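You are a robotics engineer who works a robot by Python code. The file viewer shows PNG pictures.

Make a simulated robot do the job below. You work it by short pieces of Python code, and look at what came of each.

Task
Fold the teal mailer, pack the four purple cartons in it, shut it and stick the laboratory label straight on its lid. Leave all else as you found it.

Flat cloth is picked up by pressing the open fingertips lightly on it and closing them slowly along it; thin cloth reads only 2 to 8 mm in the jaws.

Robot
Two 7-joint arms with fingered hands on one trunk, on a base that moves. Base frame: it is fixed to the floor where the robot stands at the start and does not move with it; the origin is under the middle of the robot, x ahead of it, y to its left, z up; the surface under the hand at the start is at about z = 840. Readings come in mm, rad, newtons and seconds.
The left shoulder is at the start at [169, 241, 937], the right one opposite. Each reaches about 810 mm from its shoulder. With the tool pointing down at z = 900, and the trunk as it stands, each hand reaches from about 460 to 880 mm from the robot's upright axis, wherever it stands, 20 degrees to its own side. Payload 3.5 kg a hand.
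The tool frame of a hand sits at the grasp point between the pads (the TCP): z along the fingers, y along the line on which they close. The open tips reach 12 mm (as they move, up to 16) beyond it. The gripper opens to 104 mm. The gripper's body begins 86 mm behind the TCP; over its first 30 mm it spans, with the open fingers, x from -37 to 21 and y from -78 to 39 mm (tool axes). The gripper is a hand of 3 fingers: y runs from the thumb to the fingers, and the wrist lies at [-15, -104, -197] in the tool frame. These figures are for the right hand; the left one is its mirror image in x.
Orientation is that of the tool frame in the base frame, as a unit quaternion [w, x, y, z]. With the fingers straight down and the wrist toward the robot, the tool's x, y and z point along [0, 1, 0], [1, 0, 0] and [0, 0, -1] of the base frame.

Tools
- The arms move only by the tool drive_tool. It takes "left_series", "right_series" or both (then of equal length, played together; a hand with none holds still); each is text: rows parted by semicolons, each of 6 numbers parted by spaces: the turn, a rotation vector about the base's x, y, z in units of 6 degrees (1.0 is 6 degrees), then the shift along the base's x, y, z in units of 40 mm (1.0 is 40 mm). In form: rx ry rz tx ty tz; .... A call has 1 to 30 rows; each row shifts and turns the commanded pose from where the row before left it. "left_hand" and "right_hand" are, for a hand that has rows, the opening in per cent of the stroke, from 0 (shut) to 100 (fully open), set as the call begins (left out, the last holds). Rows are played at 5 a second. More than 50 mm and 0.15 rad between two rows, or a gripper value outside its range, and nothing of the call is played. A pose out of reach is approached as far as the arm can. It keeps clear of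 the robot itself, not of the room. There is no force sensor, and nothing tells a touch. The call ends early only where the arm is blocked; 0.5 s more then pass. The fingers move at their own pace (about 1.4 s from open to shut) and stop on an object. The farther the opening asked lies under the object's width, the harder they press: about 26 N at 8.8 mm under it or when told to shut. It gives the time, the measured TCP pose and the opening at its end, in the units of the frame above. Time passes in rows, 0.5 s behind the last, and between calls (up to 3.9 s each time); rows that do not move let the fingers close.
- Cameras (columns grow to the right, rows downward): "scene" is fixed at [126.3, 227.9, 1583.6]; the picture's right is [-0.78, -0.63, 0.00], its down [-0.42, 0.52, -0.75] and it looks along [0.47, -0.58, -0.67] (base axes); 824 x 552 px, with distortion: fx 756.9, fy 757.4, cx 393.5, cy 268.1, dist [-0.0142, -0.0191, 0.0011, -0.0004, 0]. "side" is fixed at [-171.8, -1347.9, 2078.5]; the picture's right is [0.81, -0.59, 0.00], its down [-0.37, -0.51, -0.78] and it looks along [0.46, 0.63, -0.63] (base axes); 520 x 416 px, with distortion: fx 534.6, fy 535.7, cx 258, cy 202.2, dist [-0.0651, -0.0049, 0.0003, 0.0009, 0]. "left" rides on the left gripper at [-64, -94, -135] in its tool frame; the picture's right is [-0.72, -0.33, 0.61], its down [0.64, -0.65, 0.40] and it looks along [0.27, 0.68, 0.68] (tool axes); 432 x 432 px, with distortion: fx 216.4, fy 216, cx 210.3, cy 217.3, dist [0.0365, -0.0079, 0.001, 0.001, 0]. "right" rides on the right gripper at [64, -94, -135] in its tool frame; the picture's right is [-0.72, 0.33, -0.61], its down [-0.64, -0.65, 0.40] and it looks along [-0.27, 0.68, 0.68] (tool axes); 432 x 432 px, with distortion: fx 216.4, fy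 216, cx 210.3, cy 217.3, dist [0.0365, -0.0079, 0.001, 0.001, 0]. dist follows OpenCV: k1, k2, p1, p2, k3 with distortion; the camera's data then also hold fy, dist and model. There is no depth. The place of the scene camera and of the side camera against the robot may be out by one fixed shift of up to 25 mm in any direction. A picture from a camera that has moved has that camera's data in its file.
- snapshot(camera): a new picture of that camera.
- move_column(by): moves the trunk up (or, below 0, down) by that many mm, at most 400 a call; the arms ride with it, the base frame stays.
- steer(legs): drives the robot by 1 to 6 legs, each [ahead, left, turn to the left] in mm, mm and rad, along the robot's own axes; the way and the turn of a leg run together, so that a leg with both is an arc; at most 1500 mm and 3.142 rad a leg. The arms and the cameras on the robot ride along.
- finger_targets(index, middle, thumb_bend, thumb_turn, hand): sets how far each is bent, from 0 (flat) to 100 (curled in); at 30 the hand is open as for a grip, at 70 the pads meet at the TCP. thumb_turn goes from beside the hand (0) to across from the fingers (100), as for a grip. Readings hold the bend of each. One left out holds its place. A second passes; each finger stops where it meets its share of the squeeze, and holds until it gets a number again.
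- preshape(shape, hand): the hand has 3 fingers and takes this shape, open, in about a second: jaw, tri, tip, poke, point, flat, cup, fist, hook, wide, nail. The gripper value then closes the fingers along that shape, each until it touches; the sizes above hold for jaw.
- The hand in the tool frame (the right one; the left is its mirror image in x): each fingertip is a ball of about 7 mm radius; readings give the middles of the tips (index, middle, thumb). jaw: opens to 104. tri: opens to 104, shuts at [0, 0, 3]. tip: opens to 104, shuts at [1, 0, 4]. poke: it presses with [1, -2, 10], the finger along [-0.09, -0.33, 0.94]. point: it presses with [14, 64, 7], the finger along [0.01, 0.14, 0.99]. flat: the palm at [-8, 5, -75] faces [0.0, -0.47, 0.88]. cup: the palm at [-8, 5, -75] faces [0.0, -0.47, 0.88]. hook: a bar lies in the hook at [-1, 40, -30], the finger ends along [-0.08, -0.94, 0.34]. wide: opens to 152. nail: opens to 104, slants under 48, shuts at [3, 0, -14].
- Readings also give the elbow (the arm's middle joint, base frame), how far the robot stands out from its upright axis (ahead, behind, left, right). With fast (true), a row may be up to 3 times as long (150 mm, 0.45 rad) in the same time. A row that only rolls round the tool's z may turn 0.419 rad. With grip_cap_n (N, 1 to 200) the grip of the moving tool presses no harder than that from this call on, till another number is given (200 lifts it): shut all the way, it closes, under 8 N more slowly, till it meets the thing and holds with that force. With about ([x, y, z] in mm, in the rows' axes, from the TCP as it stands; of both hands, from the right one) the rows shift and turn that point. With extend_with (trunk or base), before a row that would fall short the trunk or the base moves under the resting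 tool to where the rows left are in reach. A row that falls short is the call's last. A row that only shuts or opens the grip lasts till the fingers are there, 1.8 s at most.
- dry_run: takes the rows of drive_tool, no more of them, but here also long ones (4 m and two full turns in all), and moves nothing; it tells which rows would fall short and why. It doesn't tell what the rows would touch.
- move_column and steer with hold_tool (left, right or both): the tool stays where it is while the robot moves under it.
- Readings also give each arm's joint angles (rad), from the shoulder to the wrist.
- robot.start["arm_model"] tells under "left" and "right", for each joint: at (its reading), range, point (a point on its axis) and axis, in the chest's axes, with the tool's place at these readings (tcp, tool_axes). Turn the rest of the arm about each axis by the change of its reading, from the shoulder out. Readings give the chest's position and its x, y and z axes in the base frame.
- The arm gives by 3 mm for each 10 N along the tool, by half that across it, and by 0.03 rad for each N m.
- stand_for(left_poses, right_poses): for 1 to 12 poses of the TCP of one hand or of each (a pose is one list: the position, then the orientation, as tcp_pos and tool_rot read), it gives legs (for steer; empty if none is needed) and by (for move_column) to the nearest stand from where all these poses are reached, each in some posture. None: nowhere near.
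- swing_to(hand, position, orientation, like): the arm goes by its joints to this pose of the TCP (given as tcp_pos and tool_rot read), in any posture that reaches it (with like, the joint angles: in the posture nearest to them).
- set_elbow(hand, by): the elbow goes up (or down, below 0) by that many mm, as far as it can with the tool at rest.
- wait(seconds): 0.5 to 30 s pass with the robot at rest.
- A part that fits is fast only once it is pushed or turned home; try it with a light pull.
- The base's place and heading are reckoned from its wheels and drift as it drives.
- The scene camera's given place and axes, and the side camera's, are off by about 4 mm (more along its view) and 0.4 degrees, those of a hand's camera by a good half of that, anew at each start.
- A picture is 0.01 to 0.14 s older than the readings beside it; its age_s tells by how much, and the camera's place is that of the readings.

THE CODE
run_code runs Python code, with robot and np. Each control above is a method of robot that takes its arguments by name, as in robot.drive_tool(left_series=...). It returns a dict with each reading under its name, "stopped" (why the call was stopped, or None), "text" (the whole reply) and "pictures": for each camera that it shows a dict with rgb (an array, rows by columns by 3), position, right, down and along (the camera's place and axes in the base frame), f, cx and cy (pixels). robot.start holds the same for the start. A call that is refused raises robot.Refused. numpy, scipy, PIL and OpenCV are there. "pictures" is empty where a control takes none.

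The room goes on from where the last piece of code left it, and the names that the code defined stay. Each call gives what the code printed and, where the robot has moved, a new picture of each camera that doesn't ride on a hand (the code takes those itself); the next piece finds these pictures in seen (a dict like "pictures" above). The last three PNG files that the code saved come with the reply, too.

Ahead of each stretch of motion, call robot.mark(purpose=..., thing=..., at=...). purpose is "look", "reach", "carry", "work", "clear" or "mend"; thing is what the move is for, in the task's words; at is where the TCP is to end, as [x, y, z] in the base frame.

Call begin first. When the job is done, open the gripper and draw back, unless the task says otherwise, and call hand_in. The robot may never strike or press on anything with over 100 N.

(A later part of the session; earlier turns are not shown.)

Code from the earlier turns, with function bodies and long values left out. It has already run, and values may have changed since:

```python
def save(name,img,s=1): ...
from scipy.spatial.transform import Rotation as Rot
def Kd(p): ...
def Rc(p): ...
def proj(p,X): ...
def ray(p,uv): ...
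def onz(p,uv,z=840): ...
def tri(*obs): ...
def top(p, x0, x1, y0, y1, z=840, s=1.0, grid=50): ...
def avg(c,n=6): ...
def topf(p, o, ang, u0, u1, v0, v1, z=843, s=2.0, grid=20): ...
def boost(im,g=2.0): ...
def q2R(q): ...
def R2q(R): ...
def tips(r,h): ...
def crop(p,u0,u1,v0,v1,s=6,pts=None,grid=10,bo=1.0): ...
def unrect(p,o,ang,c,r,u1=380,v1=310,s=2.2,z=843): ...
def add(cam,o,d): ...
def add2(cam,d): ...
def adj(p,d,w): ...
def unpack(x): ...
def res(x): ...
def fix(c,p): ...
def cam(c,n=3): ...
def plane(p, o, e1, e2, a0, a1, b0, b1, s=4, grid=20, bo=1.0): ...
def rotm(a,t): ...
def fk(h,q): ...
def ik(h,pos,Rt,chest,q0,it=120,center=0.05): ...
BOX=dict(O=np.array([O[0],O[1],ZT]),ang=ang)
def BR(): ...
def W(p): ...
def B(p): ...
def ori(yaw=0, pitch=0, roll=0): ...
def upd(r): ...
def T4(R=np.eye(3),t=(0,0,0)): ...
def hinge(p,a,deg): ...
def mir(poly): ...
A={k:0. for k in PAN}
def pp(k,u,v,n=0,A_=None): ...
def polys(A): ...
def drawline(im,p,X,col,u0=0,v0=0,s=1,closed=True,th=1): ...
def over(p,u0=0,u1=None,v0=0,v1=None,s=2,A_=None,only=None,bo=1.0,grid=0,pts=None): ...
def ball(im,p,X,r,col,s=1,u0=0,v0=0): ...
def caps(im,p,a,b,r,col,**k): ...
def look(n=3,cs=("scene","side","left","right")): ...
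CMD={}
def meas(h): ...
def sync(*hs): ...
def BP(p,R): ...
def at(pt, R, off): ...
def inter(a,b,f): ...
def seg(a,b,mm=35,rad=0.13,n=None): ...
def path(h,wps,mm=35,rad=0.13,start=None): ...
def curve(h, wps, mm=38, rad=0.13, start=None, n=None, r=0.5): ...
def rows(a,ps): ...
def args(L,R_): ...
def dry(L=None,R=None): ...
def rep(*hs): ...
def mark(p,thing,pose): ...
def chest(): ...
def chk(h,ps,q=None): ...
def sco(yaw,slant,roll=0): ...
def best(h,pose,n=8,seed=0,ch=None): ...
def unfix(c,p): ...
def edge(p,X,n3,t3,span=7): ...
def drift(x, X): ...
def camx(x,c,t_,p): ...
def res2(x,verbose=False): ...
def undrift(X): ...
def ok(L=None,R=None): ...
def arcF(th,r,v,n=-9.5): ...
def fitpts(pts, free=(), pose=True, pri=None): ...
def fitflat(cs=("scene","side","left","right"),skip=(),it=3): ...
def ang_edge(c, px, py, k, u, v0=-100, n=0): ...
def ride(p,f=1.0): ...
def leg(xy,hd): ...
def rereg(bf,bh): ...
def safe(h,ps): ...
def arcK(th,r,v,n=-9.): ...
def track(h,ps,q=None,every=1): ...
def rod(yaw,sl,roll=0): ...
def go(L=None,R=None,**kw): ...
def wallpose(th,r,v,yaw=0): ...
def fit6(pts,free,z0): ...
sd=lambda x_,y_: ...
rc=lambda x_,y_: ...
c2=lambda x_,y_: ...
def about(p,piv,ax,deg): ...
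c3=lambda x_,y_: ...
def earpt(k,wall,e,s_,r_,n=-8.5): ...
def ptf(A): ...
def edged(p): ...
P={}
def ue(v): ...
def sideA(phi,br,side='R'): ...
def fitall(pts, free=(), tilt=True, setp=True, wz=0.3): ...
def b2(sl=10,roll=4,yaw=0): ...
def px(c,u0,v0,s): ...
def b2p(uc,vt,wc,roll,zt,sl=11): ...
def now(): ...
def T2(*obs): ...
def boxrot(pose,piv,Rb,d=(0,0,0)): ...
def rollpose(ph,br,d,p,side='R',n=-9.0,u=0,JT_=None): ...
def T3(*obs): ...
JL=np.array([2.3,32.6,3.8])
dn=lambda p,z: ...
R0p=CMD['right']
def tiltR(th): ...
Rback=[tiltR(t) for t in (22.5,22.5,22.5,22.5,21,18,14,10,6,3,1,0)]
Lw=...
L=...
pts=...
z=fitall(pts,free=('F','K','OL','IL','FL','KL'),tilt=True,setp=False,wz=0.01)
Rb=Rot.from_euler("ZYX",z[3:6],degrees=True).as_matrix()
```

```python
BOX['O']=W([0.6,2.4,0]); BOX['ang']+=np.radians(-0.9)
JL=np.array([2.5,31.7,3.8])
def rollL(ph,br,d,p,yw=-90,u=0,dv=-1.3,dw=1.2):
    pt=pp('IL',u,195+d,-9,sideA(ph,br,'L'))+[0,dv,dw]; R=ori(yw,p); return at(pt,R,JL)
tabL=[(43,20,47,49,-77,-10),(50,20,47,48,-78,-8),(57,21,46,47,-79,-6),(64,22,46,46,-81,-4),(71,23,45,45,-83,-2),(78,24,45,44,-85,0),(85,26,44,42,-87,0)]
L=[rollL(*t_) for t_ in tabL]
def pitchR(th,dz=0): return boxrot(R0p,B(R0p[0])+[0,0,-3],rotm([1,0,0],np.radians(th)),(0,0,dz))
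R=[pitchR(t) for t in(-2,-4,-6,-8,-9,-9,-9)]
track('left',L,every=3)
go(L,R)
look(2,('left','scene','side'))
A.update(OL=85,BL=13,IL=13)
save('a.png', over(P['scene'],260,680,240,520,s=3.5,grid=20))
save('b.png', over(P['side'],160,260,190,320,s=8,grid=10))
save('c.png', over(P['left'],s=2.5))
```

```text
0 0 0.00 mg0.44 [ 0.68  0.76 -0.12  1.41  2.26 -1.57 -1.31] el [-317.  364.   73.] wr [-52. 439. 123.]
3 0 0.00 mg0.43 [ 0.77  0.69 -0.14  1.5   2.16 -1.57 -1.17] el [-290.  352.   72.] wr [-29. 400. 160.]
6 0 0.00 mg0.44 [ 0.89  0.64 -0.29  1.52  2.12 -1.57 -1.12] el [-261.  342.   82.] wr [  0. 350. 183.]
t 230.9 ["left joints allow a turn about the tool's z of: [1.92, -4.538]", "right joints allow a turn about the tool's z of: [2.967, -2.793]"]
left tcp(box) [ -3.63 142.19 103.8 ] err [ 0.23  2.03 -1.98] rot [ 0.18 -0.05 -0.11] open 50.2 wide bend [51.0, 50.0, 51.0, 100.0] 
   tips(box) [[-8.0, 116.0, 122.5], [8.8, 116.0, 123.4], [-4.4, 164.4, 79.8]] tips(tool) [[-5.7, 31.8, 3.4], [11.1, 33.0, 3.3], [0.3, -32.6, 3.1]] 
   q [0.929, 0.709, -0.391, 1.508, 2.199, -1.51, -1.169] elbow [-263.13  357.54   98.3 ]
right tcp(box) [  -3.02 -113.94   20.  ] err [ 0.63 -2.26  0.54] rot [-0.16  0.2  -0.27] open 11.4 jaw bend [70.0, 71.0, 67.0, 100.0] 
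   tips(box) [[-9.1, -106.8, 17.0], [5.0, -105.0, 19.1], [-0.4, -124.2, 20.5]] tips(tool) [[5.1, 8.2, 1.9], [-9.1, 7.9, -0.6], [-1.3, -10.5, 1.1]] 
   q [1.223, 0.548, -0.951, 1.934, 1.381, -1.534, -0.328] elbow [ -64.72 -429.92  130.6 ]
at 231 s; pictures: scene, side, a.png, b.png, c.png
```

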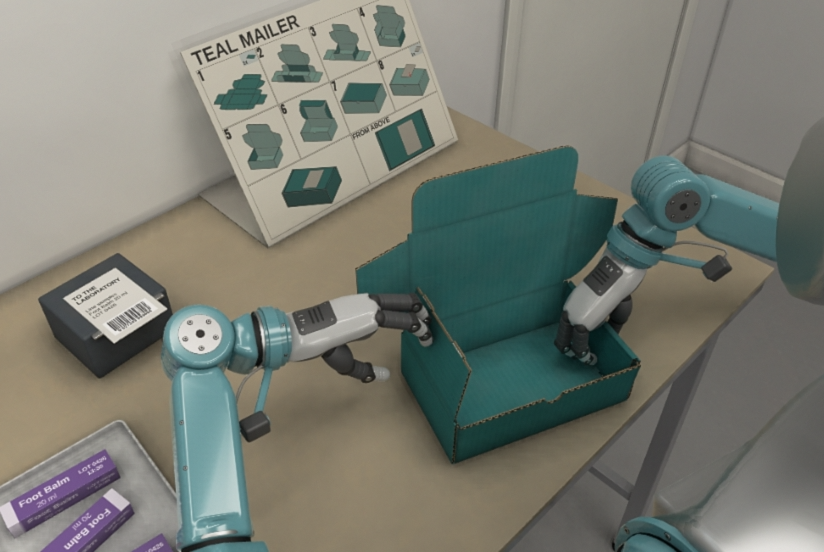

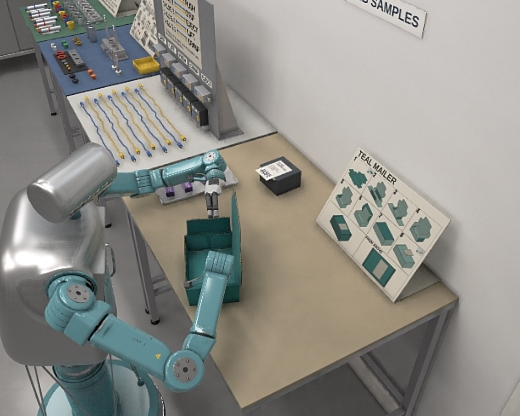

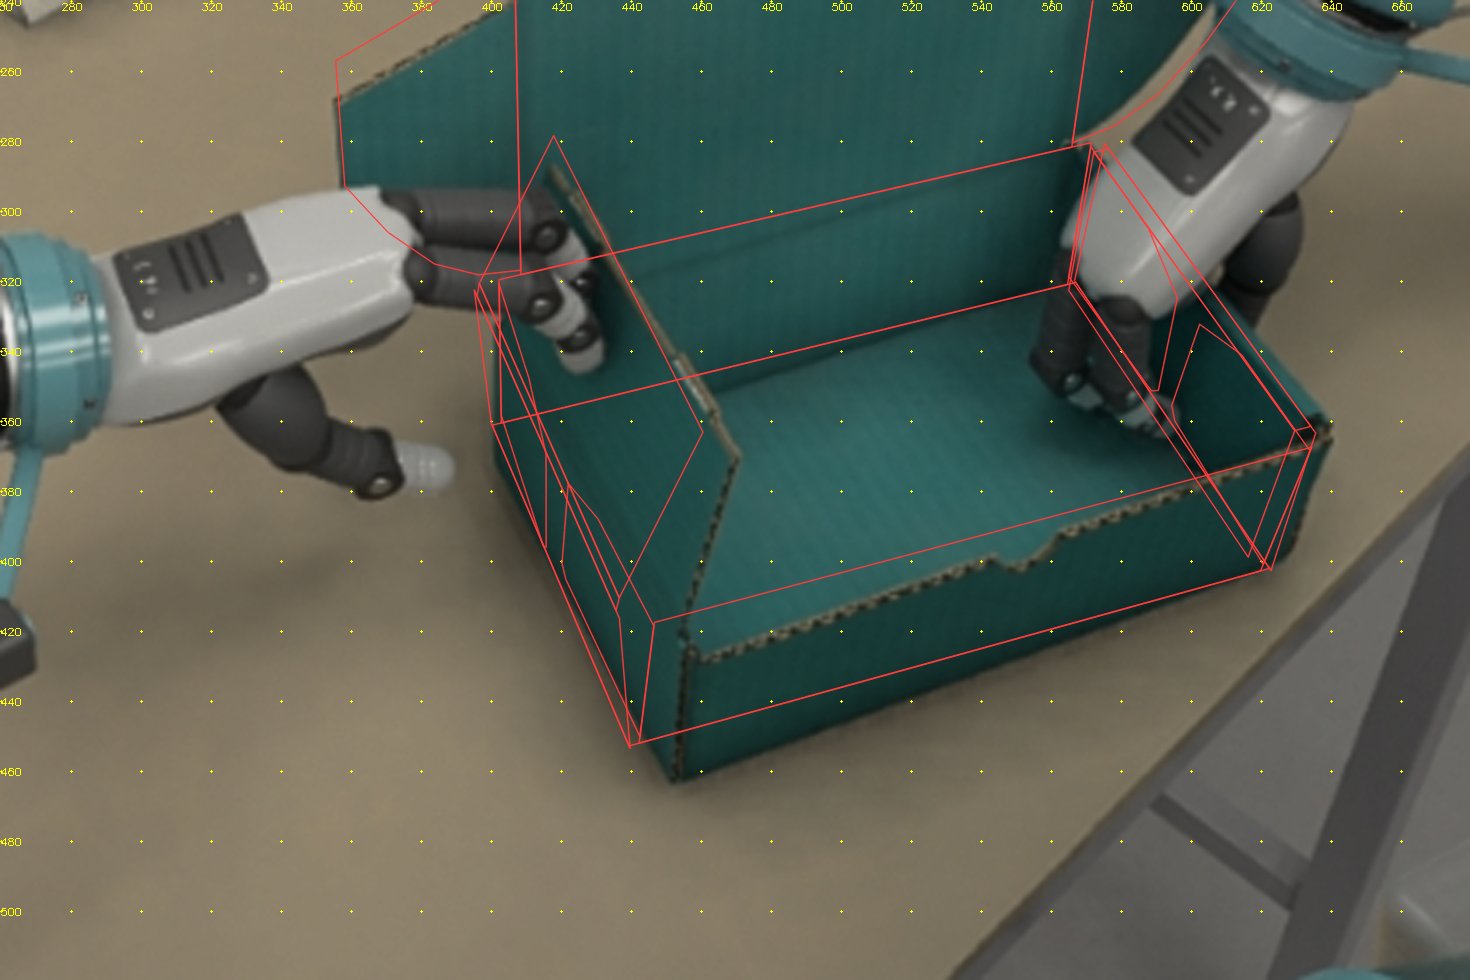

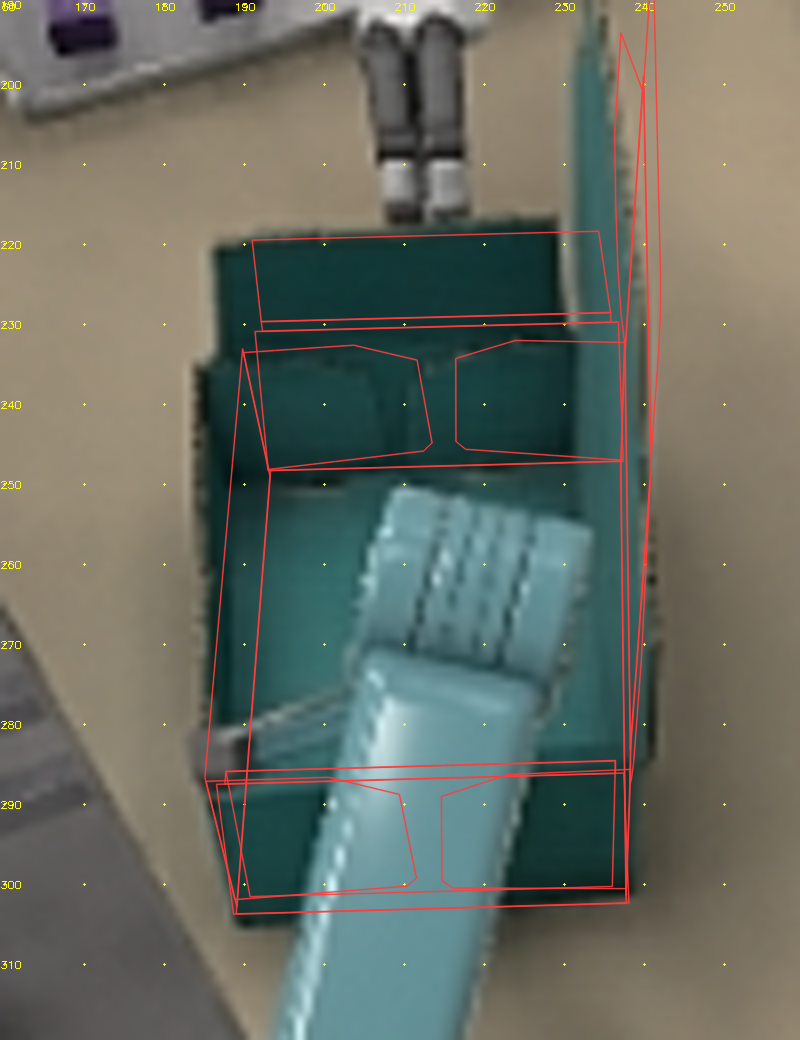

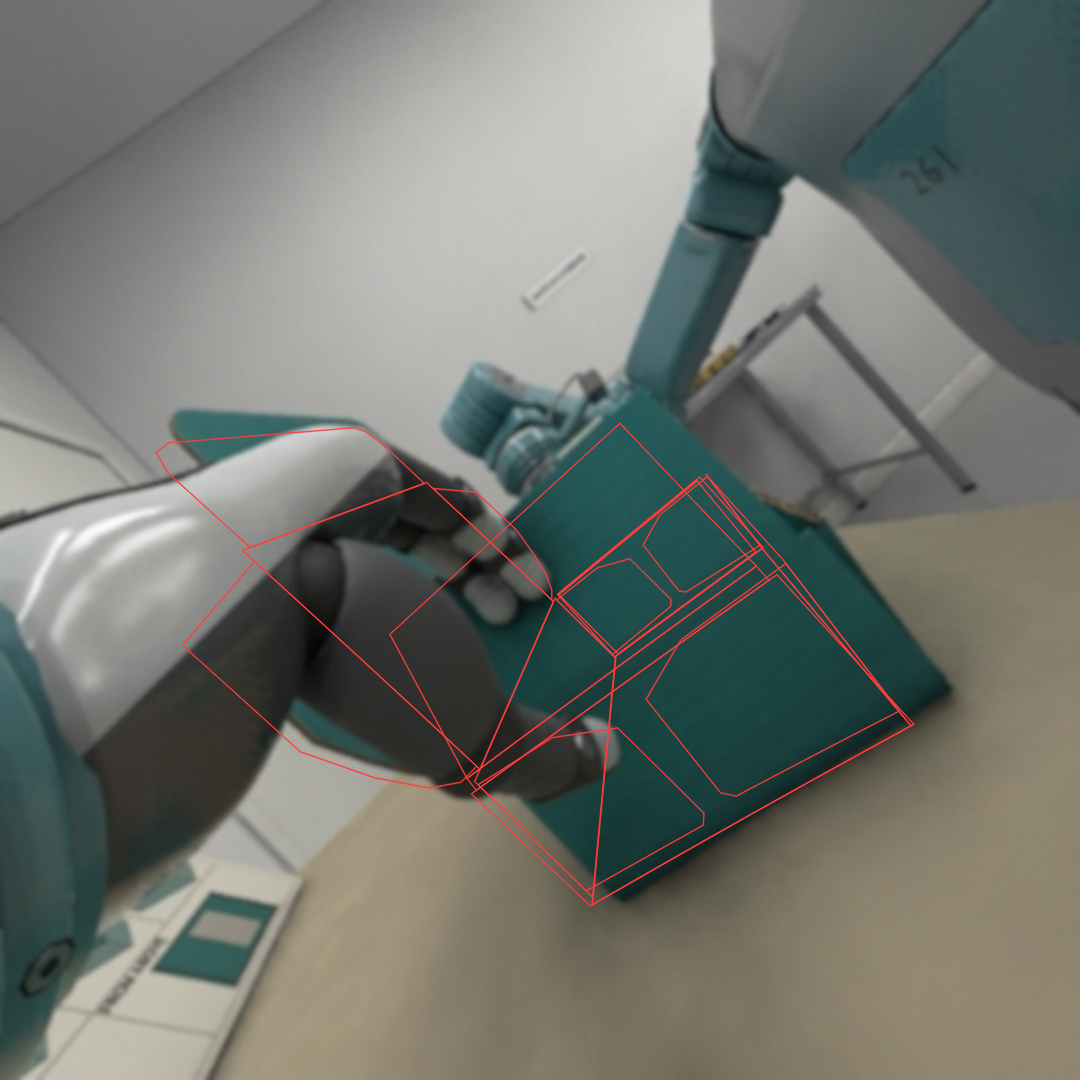

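```python
l=px('left',0,0,2.5)
pts=[('scene','IL',-67,264,0,470,369.5),('side','IL',-67,264,0,186,220.3),l('IL',-67,264,-1.5,646,388),('scene','IL',67,264,0,416.5,287),('side','IL',67,264,0,229,216.7),
('scene','OL',-73,189,0,455.5,425),('scene','OL',-73,117.5,-1.5,452,463),l('OL',-73,117.5,-1.5,951,689),l('OL',73,117.5,-1.5,626,902),l('OL',-73,189,-1.5,824,525),('scene','F',-143,114,0,459,428),('scene','F',-143,-114,0,639,364.5),('side','OR',-73,-117.5,-1.5,189.3,305.3),('side','OR',73,-117.5,-1.5,238.3,301.5),('side','F',-143,114,0,183.7,235),('scene','OR',-73,-117.5,-1.5,627,399),('scene','K',143,-114,0,567.5,280.5)]
z=fitall(pts,free=('F','K','OL','IL'),tilt=True,setp=True,wz=1)
rep()
tabL=[(91,30,43,40),(92,42,42,37),(92,55,42,33),(92,68,42,30),(91,80,42.5,26),(91,92,44.5,21),(91,104,46.5,15),(91,115,49.5,10),(91,126,53,5)]
L=[rollL(*t_,dv=-2,dw=1.5) for t_ in tabL]
for p_ in L: print((B(p_[0])+BR().T@p_[1]@JL).round(1),(B(p_[0])+BR().T@p_[1]@[0.3,-32.6,3.1]).round(1))
```

```text
d [-7.7 -1.7 -0.6] yaw/pitch/roll [ 4.9  0.4 -0.2] {'F': 85.0, 'K': 88.3, 'OL': 90.5, 'IL': -1.0}
res [('scOL', [-1.5, 1.5]), ('leOL', [-5.3, 2.6])]
{'O': array([ 378.77, -333.02,  840.  ]), 'ang': np.float64(-0.5068409193072733)}
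left tcp(box) [ 16.26 142.99 103.8 ] err [ 0.4   2.   -1.98] rot [ 0.18 -0.06 -0.11] open 50.2 wide bend [51.0, 50.0, 51.0, 100.0] 
   tips(box) [[9.6, 117.2, 122.5], [26.4, 115.8, 123.4], [17.4, 165.2, 79.8]] tips(tool) [[-5.7, 31.8, 3.4], [11.1, 33.0, 3.3], [0.3, -32.6, 3.1]] 
   q [0.929, 0.709, -0.391, 1.508, 2.199, -1.51, -1.169] elbow [-224.    379.61   98.3 ]
right tcp(box) [  -4.89 -112.27   20.  ] err [ 0.43 -2.3   0.54] rot [-0.14  0.21 -0.27] open 11.4 jaw bend [70.0, 71.0, 67.0, 100.0] 
   tips(box) [[-10.4, -104.7, 17.0], [3.9, -104.0, 19.1], [-3.2, -122.7, 20.5]] tips(tool) [[5.1, 8.2, 1.9], [-9.1, 7.9, -0.6], [-1.3, -10.5, 1.1]] 
   q [1.223, 0.548, -0.951, 1.934, 1.381, -1.534, -0.328] elbow [ -93.21 -421.86  130.6 ]
[ -0.   98.2 121.8] [ -2.2 147.9  81. ]
[  0.   88.  116.4] [ -2.2 139.7  78.3]
[ -0.   79.7 110.1] [ -2.2 134.   75.7]
[  0.   73.1 102.1] [ -2.2 129.1  70.6]
[ 0.  69.7 94.6] [ -2.2 127.8  67. ]
[ 0.  65.  85.2] [ -2.2 125.2  62.9]
[-0.  62.2 74.8] [ -2.2 124.5  58.8]
[ 0.  60.7 64. ] [ -2.2 124.1  53.5]
[-0.  61.1 52.4] [ -2.2 125.2  47.5]
at 231 s; pictures: none, as the robot has not moved
```

```python
L=[inter(CMD['left'],L[0],.5)]+L
go(L,None,quiet=True)
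Lw=[at([0,103,38],ori(-90,1),[2.3,0,3.5]),at([0,104,18.5],ori(-90,0),[2.3,0,3.5])]
L=curve('left',Lw,n=6)
go(L,None,lh=20)
look(1,('left','scene','right'))
A.update(OL=90,BL=81,IL=81,FL=90,KL=90)
save('a.png', over(P['scene'],300,680,240,520,s=3.5,grid=20))
save('b.png', over(P['right'],s=2.5))
save('c.png', over(P['left'],s=2.5))
```

```text
t 235.1 ["left joints allow a turn about the tool's z of: [2.618, -3.142]"]
left tcp(box) [ -1.49 107.4   20.1 ] err [ 0.81  3.4  -1.9 ] rot [0.16 0.28 0.33] open 32.3 wide bend [61.0, 58.0, 58.0, 100.0] 
   tips(box) [[-7.0, 87.6, 17.0], [9.5, 85.2, 17.4], [-1.0, 127.1, 17.9]] tips(tool) [[-5.6, 19.8, 3.1], [10.9, 22.3, 2.6], [0.6, -19.7, 2.3]] 
   q [1.119, 0.7, -0.782, 1.834, 1.587, -1.499, -0.737] elbow [-193.69  370.13  124.2 ]
at 235 s; pictures: scene, side, a.png, b.png, c.png
```

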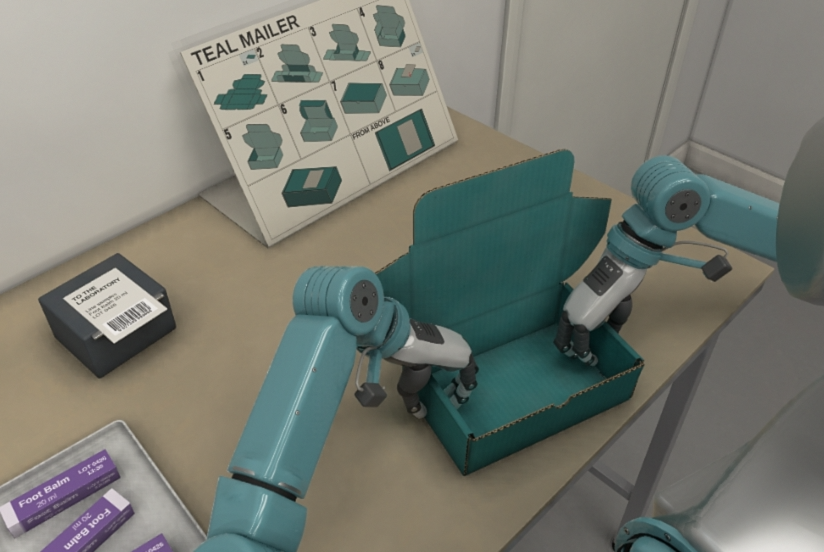

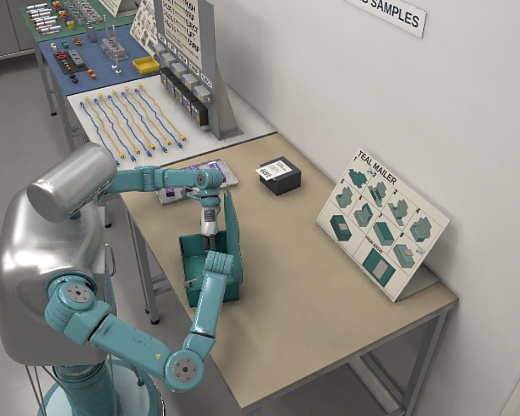

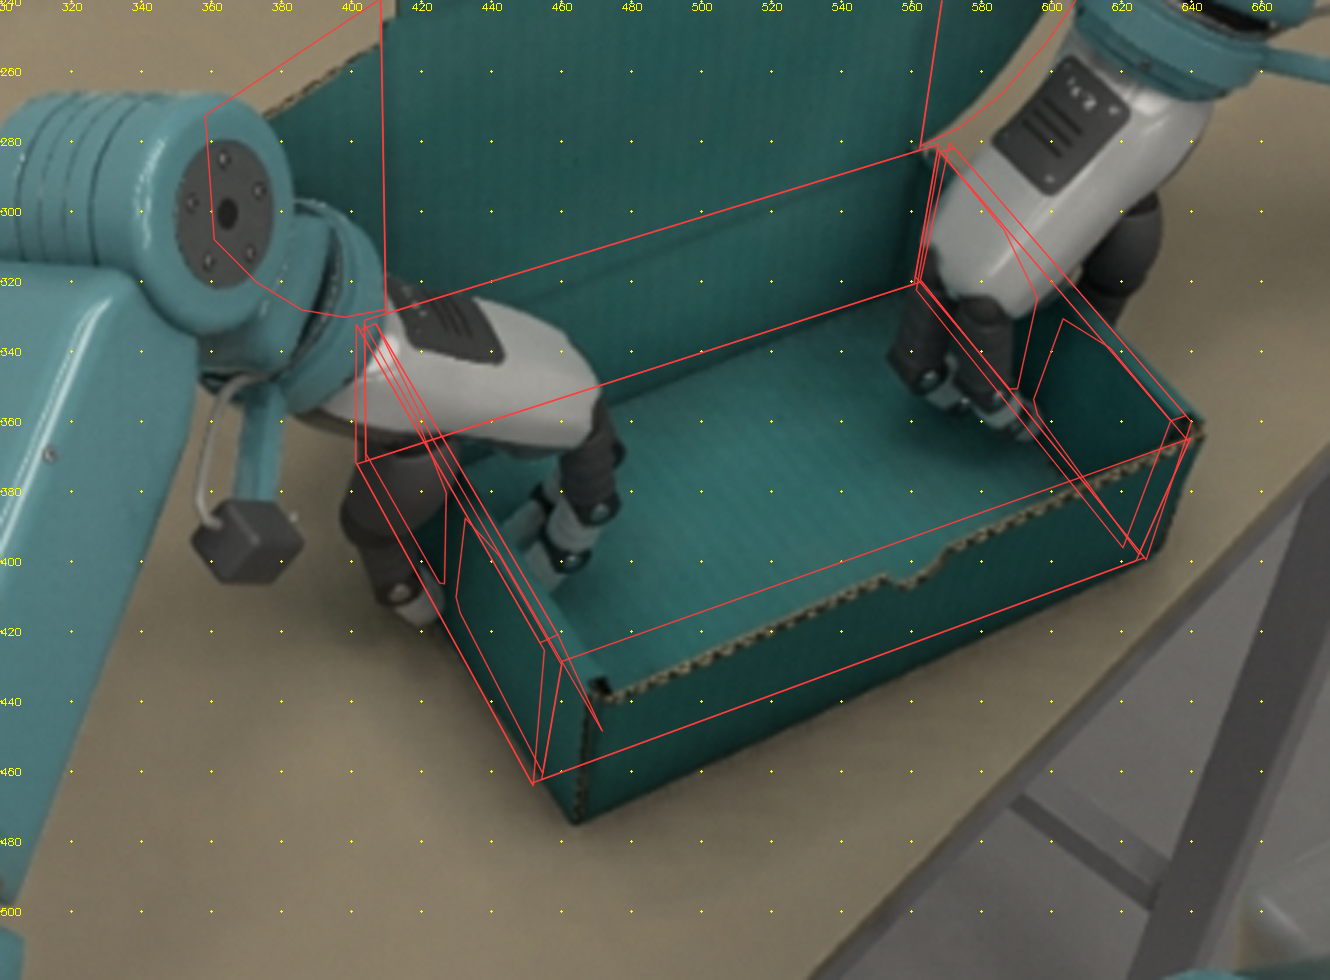

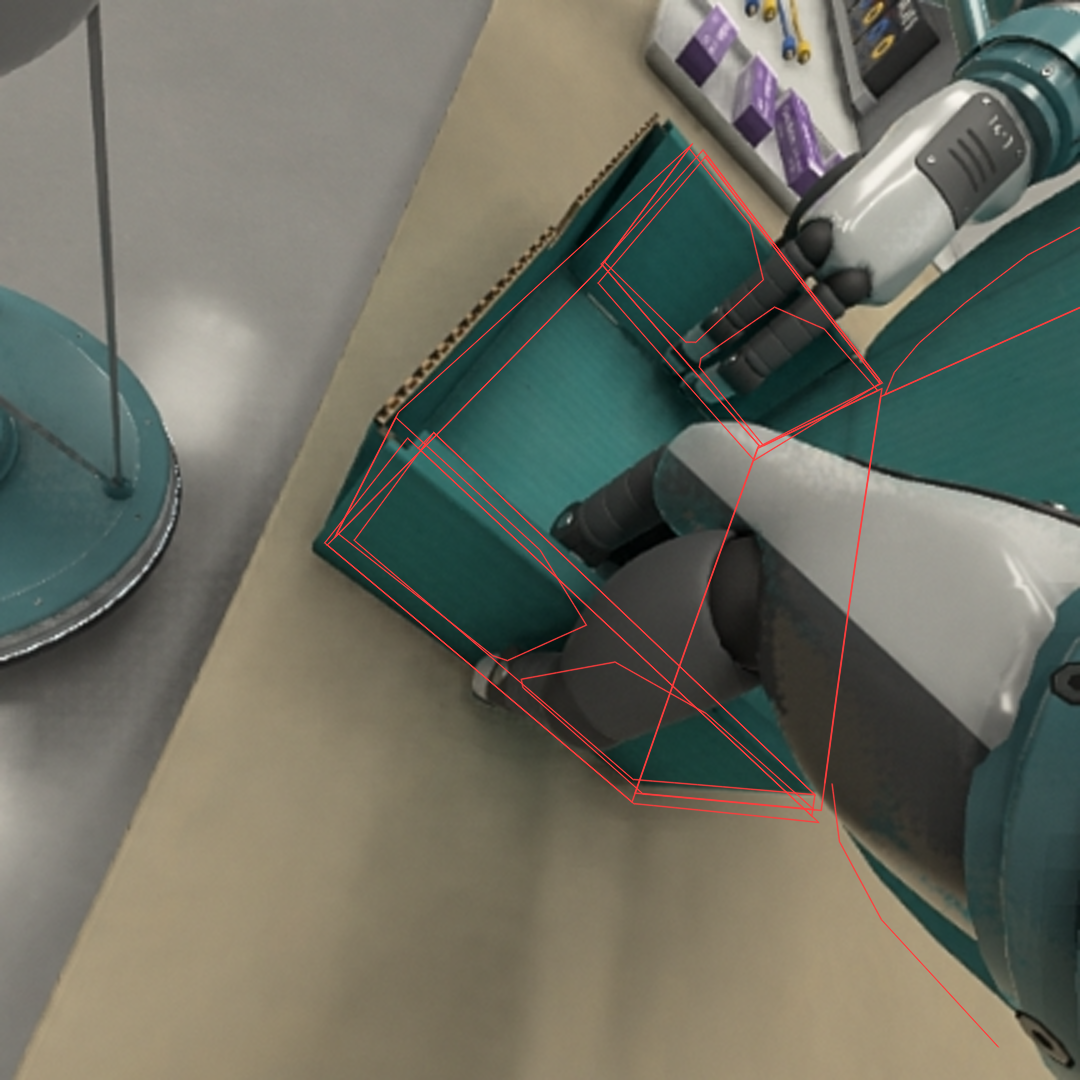

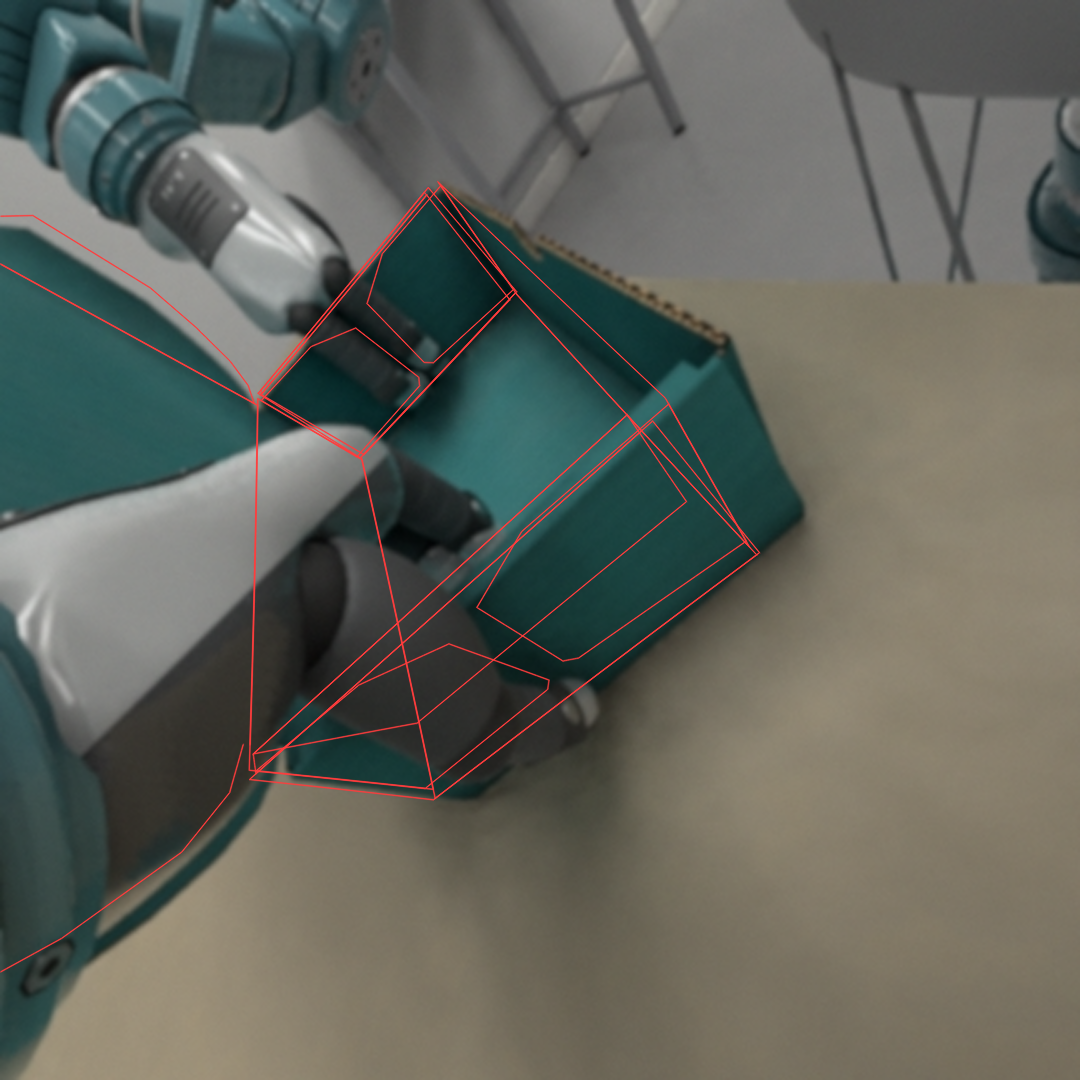

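```python
L1=at([-2,110,19],ori(-87,0),[2.3,0,3.5])
L=curve('left',[L1],n=5); L+=[L[-1]]*4
R=[pitchR(t) for t in(-7,-5,-3,-1,0)]; R+=[R[-1]]*4
go(L,R,lh=0,rh=24)
look(4,('left','scene','right'))
save('a.png', crop(P['scene'],380,660,260,490,s=5,bo=1.5,grid=0))
save('b.png', crop(P['right'],190,360,30,200,s=6,bo=1.8,grid=10))
save('c.png', crop(P['left'],90,260,60,230,s=6,bo=1.8,grid=10))
```

```text
t 237.5 ["left joints allow a turn about the tool's z of: [2.618, -3.142]", "right joints allow a turn about the tool's z of: [2.793, -2.967]"]
left tcp(box) [ -3.54 111.3   19.7 ] err [ 0.76  1.42 -2.8 ] rot [-0.03  0.11  0.27] open 11.0 wide bend [69.0, 69.0, 66.0, 100.0] 
   tips(box) [[-5.1, 101.9, 17.2], [8.3, 101.5, 17.6], [-2.3, 119.4, 18.9]] tips(tool) [[-2.1, 9.3, 2.5], [11.3, 10.5, 2.1], [1.7, -8.0, 0.8]] 
   q [1.098, 0.728, -0.768, 1.873, 1.571, -1.473, -0.689] elbow [-204.48  377.41  121.6 ]
right tcp(box) [  -6.57 -110.68   19.2 ] err [-1.21 -0.25 -0.3 ] rot [-0.25  0.05 -0.06] open 24.5 jaw bend [61.0, 61.0, 61.0, 100.0] 
   tips(box) [[-13.7, -92.1, 14.8], [2.8, -92.2, 14.7], [-5.7, -131.5, 16.1]] tips(tool) [[6.3, 18.9, 4.3], [-10.2, 18.1, 4.4], [0.1, -20.8, 3.2]] 
   q [1.129, 0.621, -0.874, 1.984, 1.419, -1.407, -0.408] elbow [-110.92 -437.75  112.  ]
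at 237 s; pictures: scene, side, a.png, b.png, c.png
```

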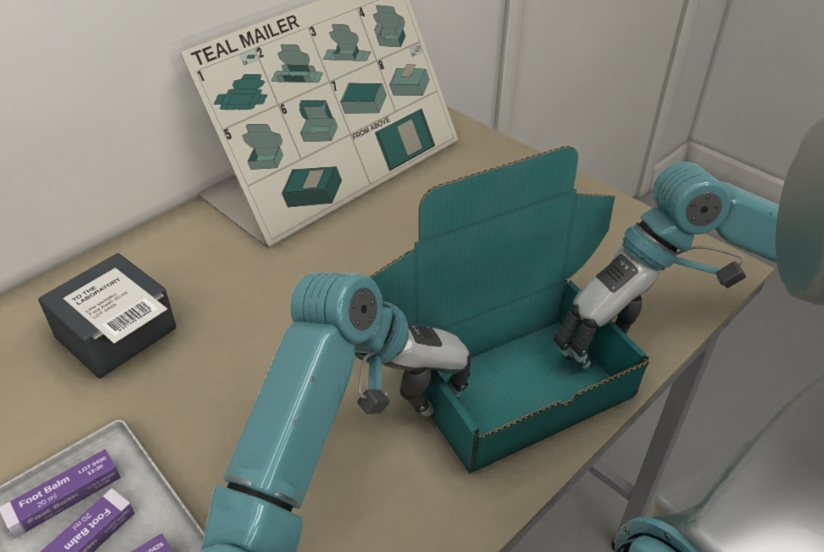

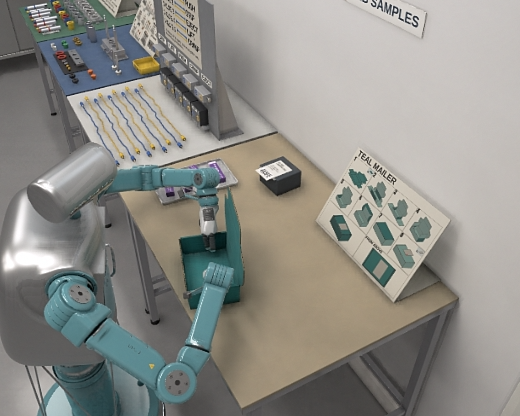

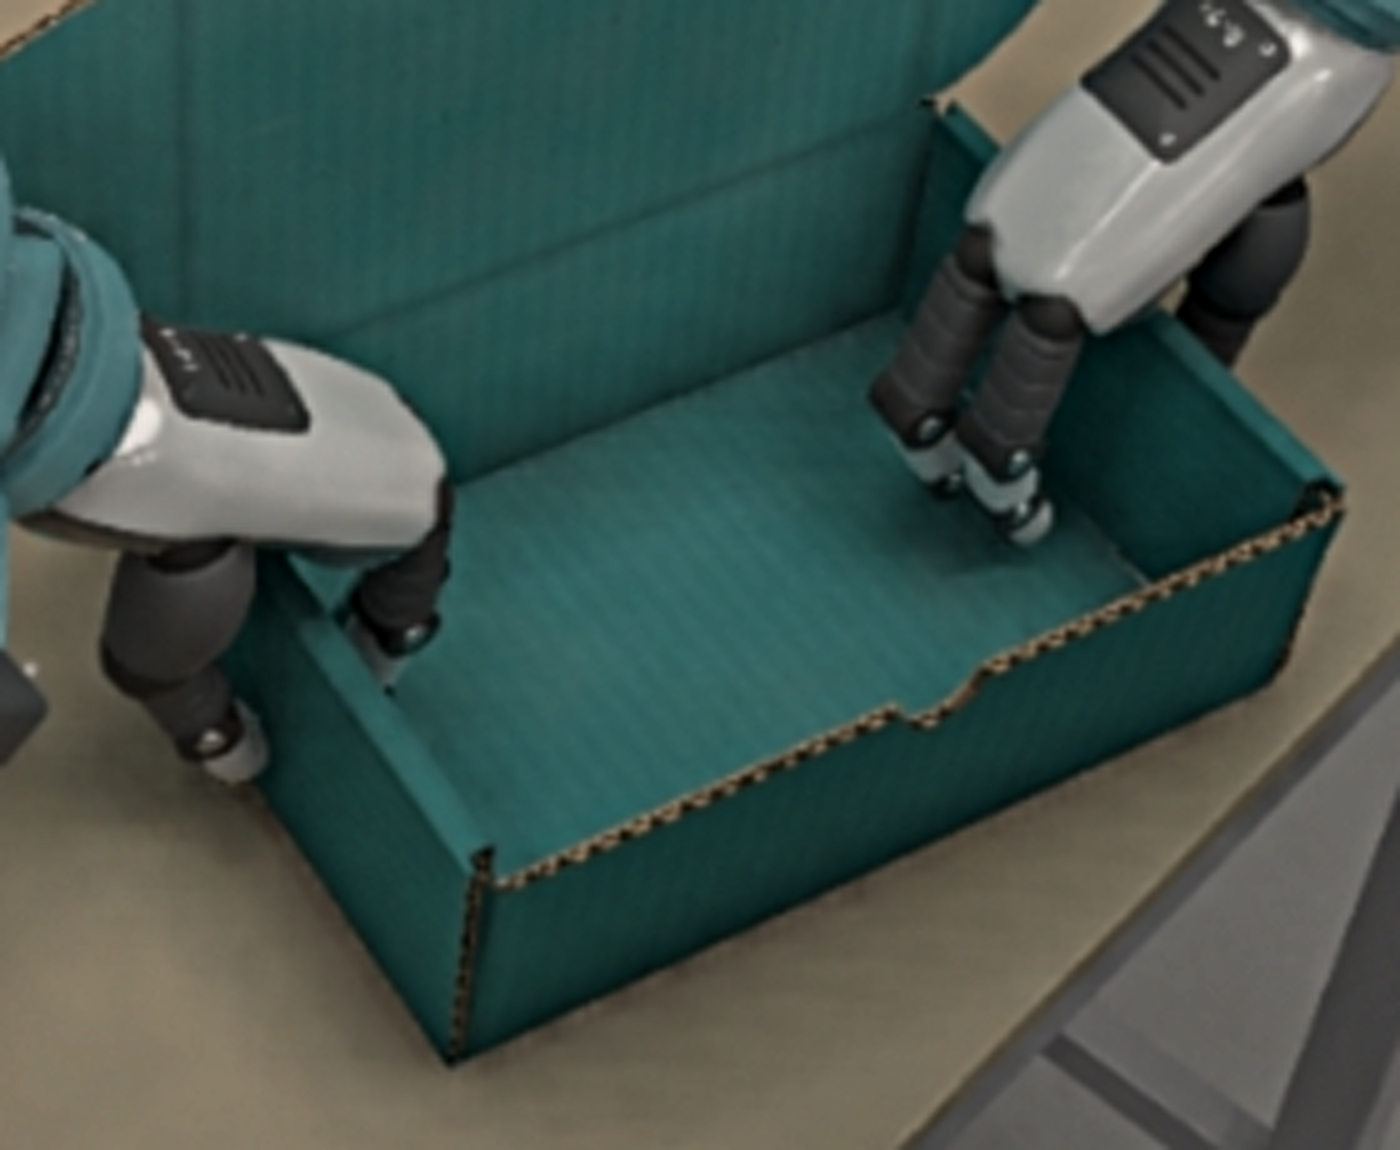

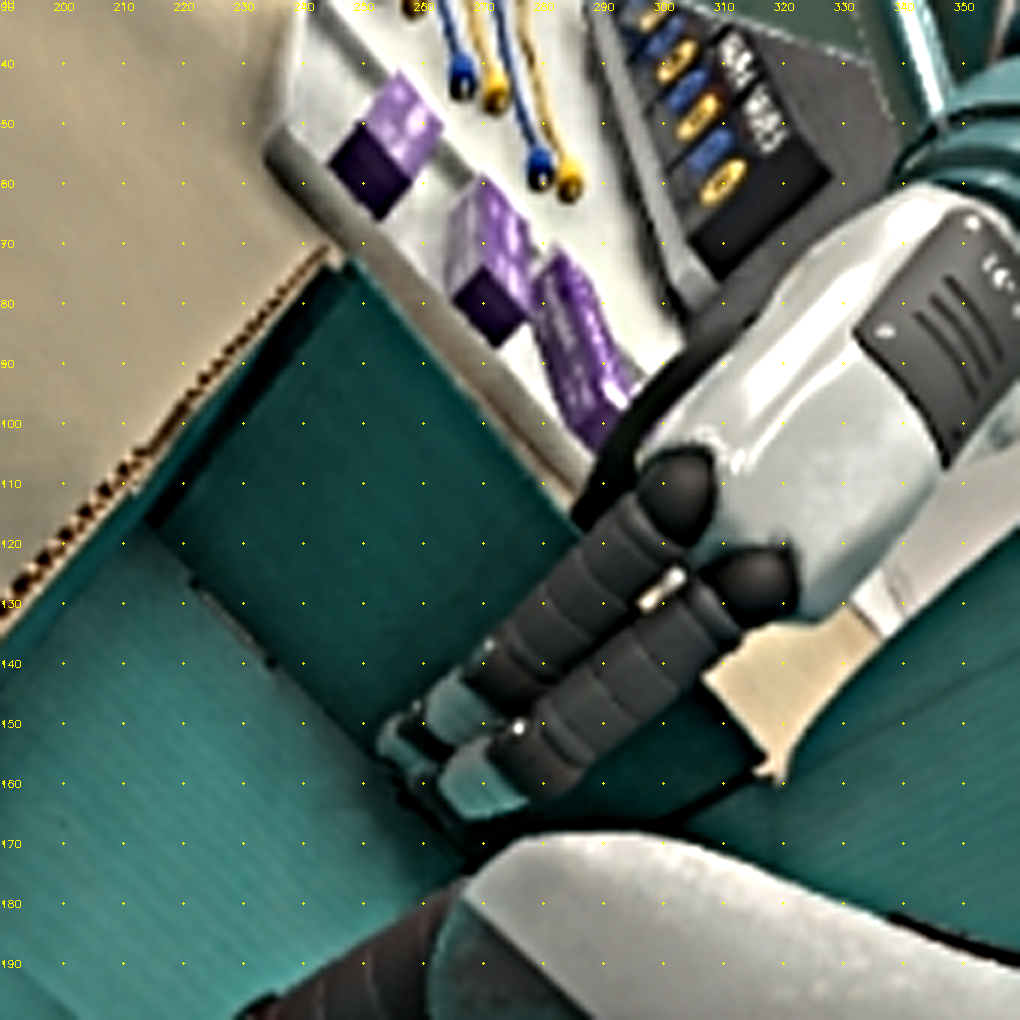

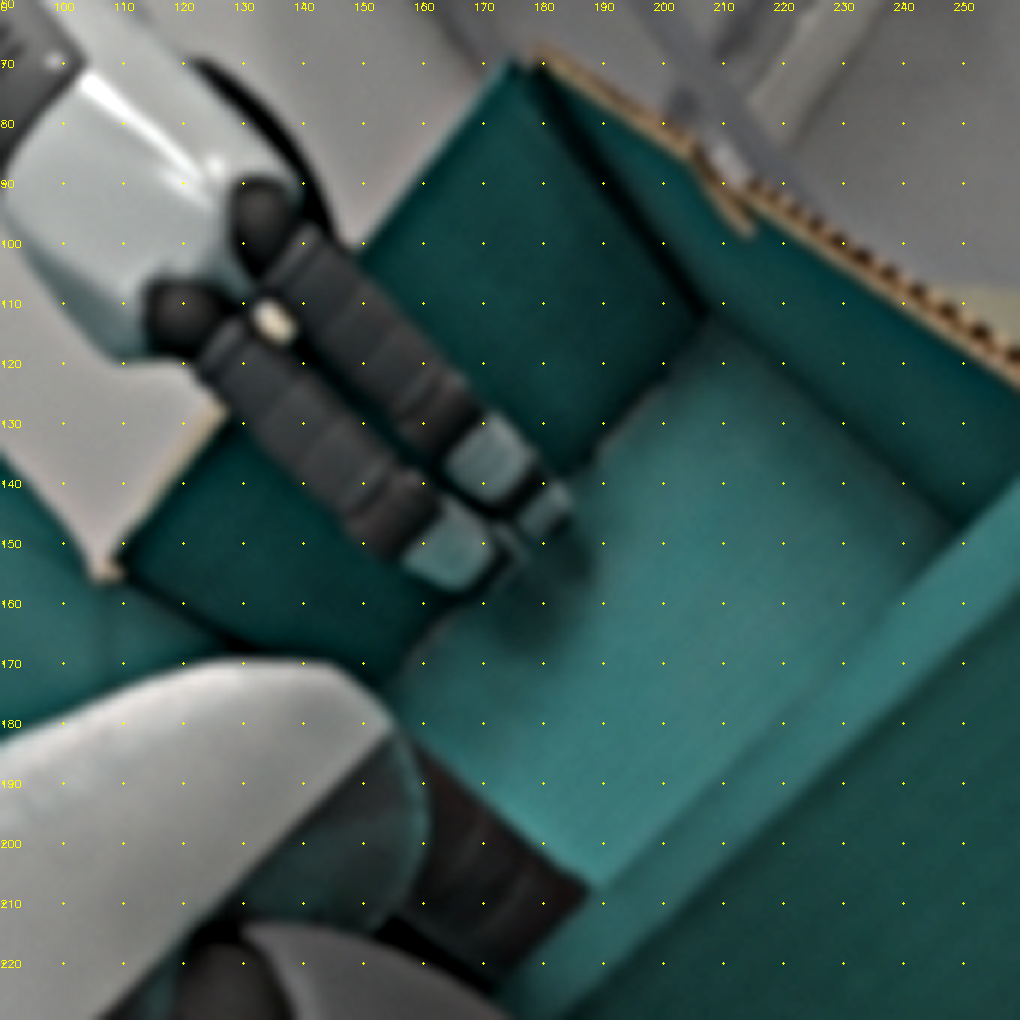

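```python
a=px('scene',380,260,5)
A.update(OL=90,BL=90,IL=90,OR=90,BR=90,IR=90,FL=90,KL=90,FR=90,KR=90)
pts=[a('OL',-73,117.5,-1.5,450,1066),a('OL',-73,189,-1.5,474,865),a('F',-143,114,0,495,885),a('F',-143,-114,0,1338,505),a('OR',-73,-189,-1.5,1345,487),a('OR',-73,-117.5,-1.5,1283,675),a('K',143,-114,0,932,103),a('IR',67,-264,-1.5,902,303),
('right','F',-143,114,0,244,71),('right','IL',-67,264,-1.5,214,117.5),('left','F',-143,-114,0,179,68),('left','IR',-67,-264,-1.5,207.5,112),('left','K',143,-114,1.5,106,155),('right','K',143,114,1.5,318.5,158.5)]
z=fitall(pts,free=('F','K'),tilt=False)
rep()
look(4,('scene','side'))
save('a.png', crop(P['scene'],0,260,400,552,s=5,grid=10))
save('b.png', crop(P['side'],140,250,150,210,s=12,grid=10))
save('c.png', top(P['scene'],420,800,-20,280,z=866,s=3.5,grid=50))
```

```text
d [-8.7 -7.2 -0. ] yaw/pitch/roll [ 4.8 -0.   0. ] {'F': 86.0, 'K': 84.9}
res [('scOL', [-1.2, 2.3]), ('scK', [-0.1, -1.6]), ('scIR', [1.0, 2.1]), ('riF', [1.7, -1.8]), ('leF', [-2.2, -1.7]), ('leIR', [-1.7, 0.9])]
{'O': array([ 367.66, -335.08,  840.  ]), 'ang': np.float64(-0.42368421898803144)}
left tcp(box) [ 15.   117.65  19.7 ] err [ 0.87  1.35 -2.8 ] rot [-0.02  0.11  0.27] open 11.0 wide bend [69.0, 69.0, 66.0, 100.0] 
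   tips(box) [[12.6, 108.4, 17.2], [26.0, 106.9, 17.6], [16.9, 125.6, 18.9]] tips(tool) [[-2.1, 9.3, 2.5], [11.3, 10.5, 2.1], [1.7, -8.0, 0.8]] 
   q [1.098, 0.728, -0.768, 1.873, 1.571, -1.473, -0.689] elbow [-163.15  399.54  121.6 ]
right tcp(box) [  -6.46 -103.31   19.2 ] err [-1.22 -0.15 -0.3 ] rot [-0.25  0.07 -0.06] open 24.5 jaw bend [61.0, 61.0, 61.0, 100.0] 
   tips(box) [[-12.0, -84.2, 14.8], [4.4, -85.6, 14.7], [-7.4, -124.1, 16.1]] tips(tool) [[6.3, 18.9, 4.3], [-10.2, 18.1, 4.4], [0.1, -20.8, 3.2]] 
   q [1.129, 0.621, -0.874, 1.984, 1.419, -1.407, -0.408] elbow [-137.62 -420.58  112.  ]
at 237 s; pictures: a.png, b.png, c.png
```

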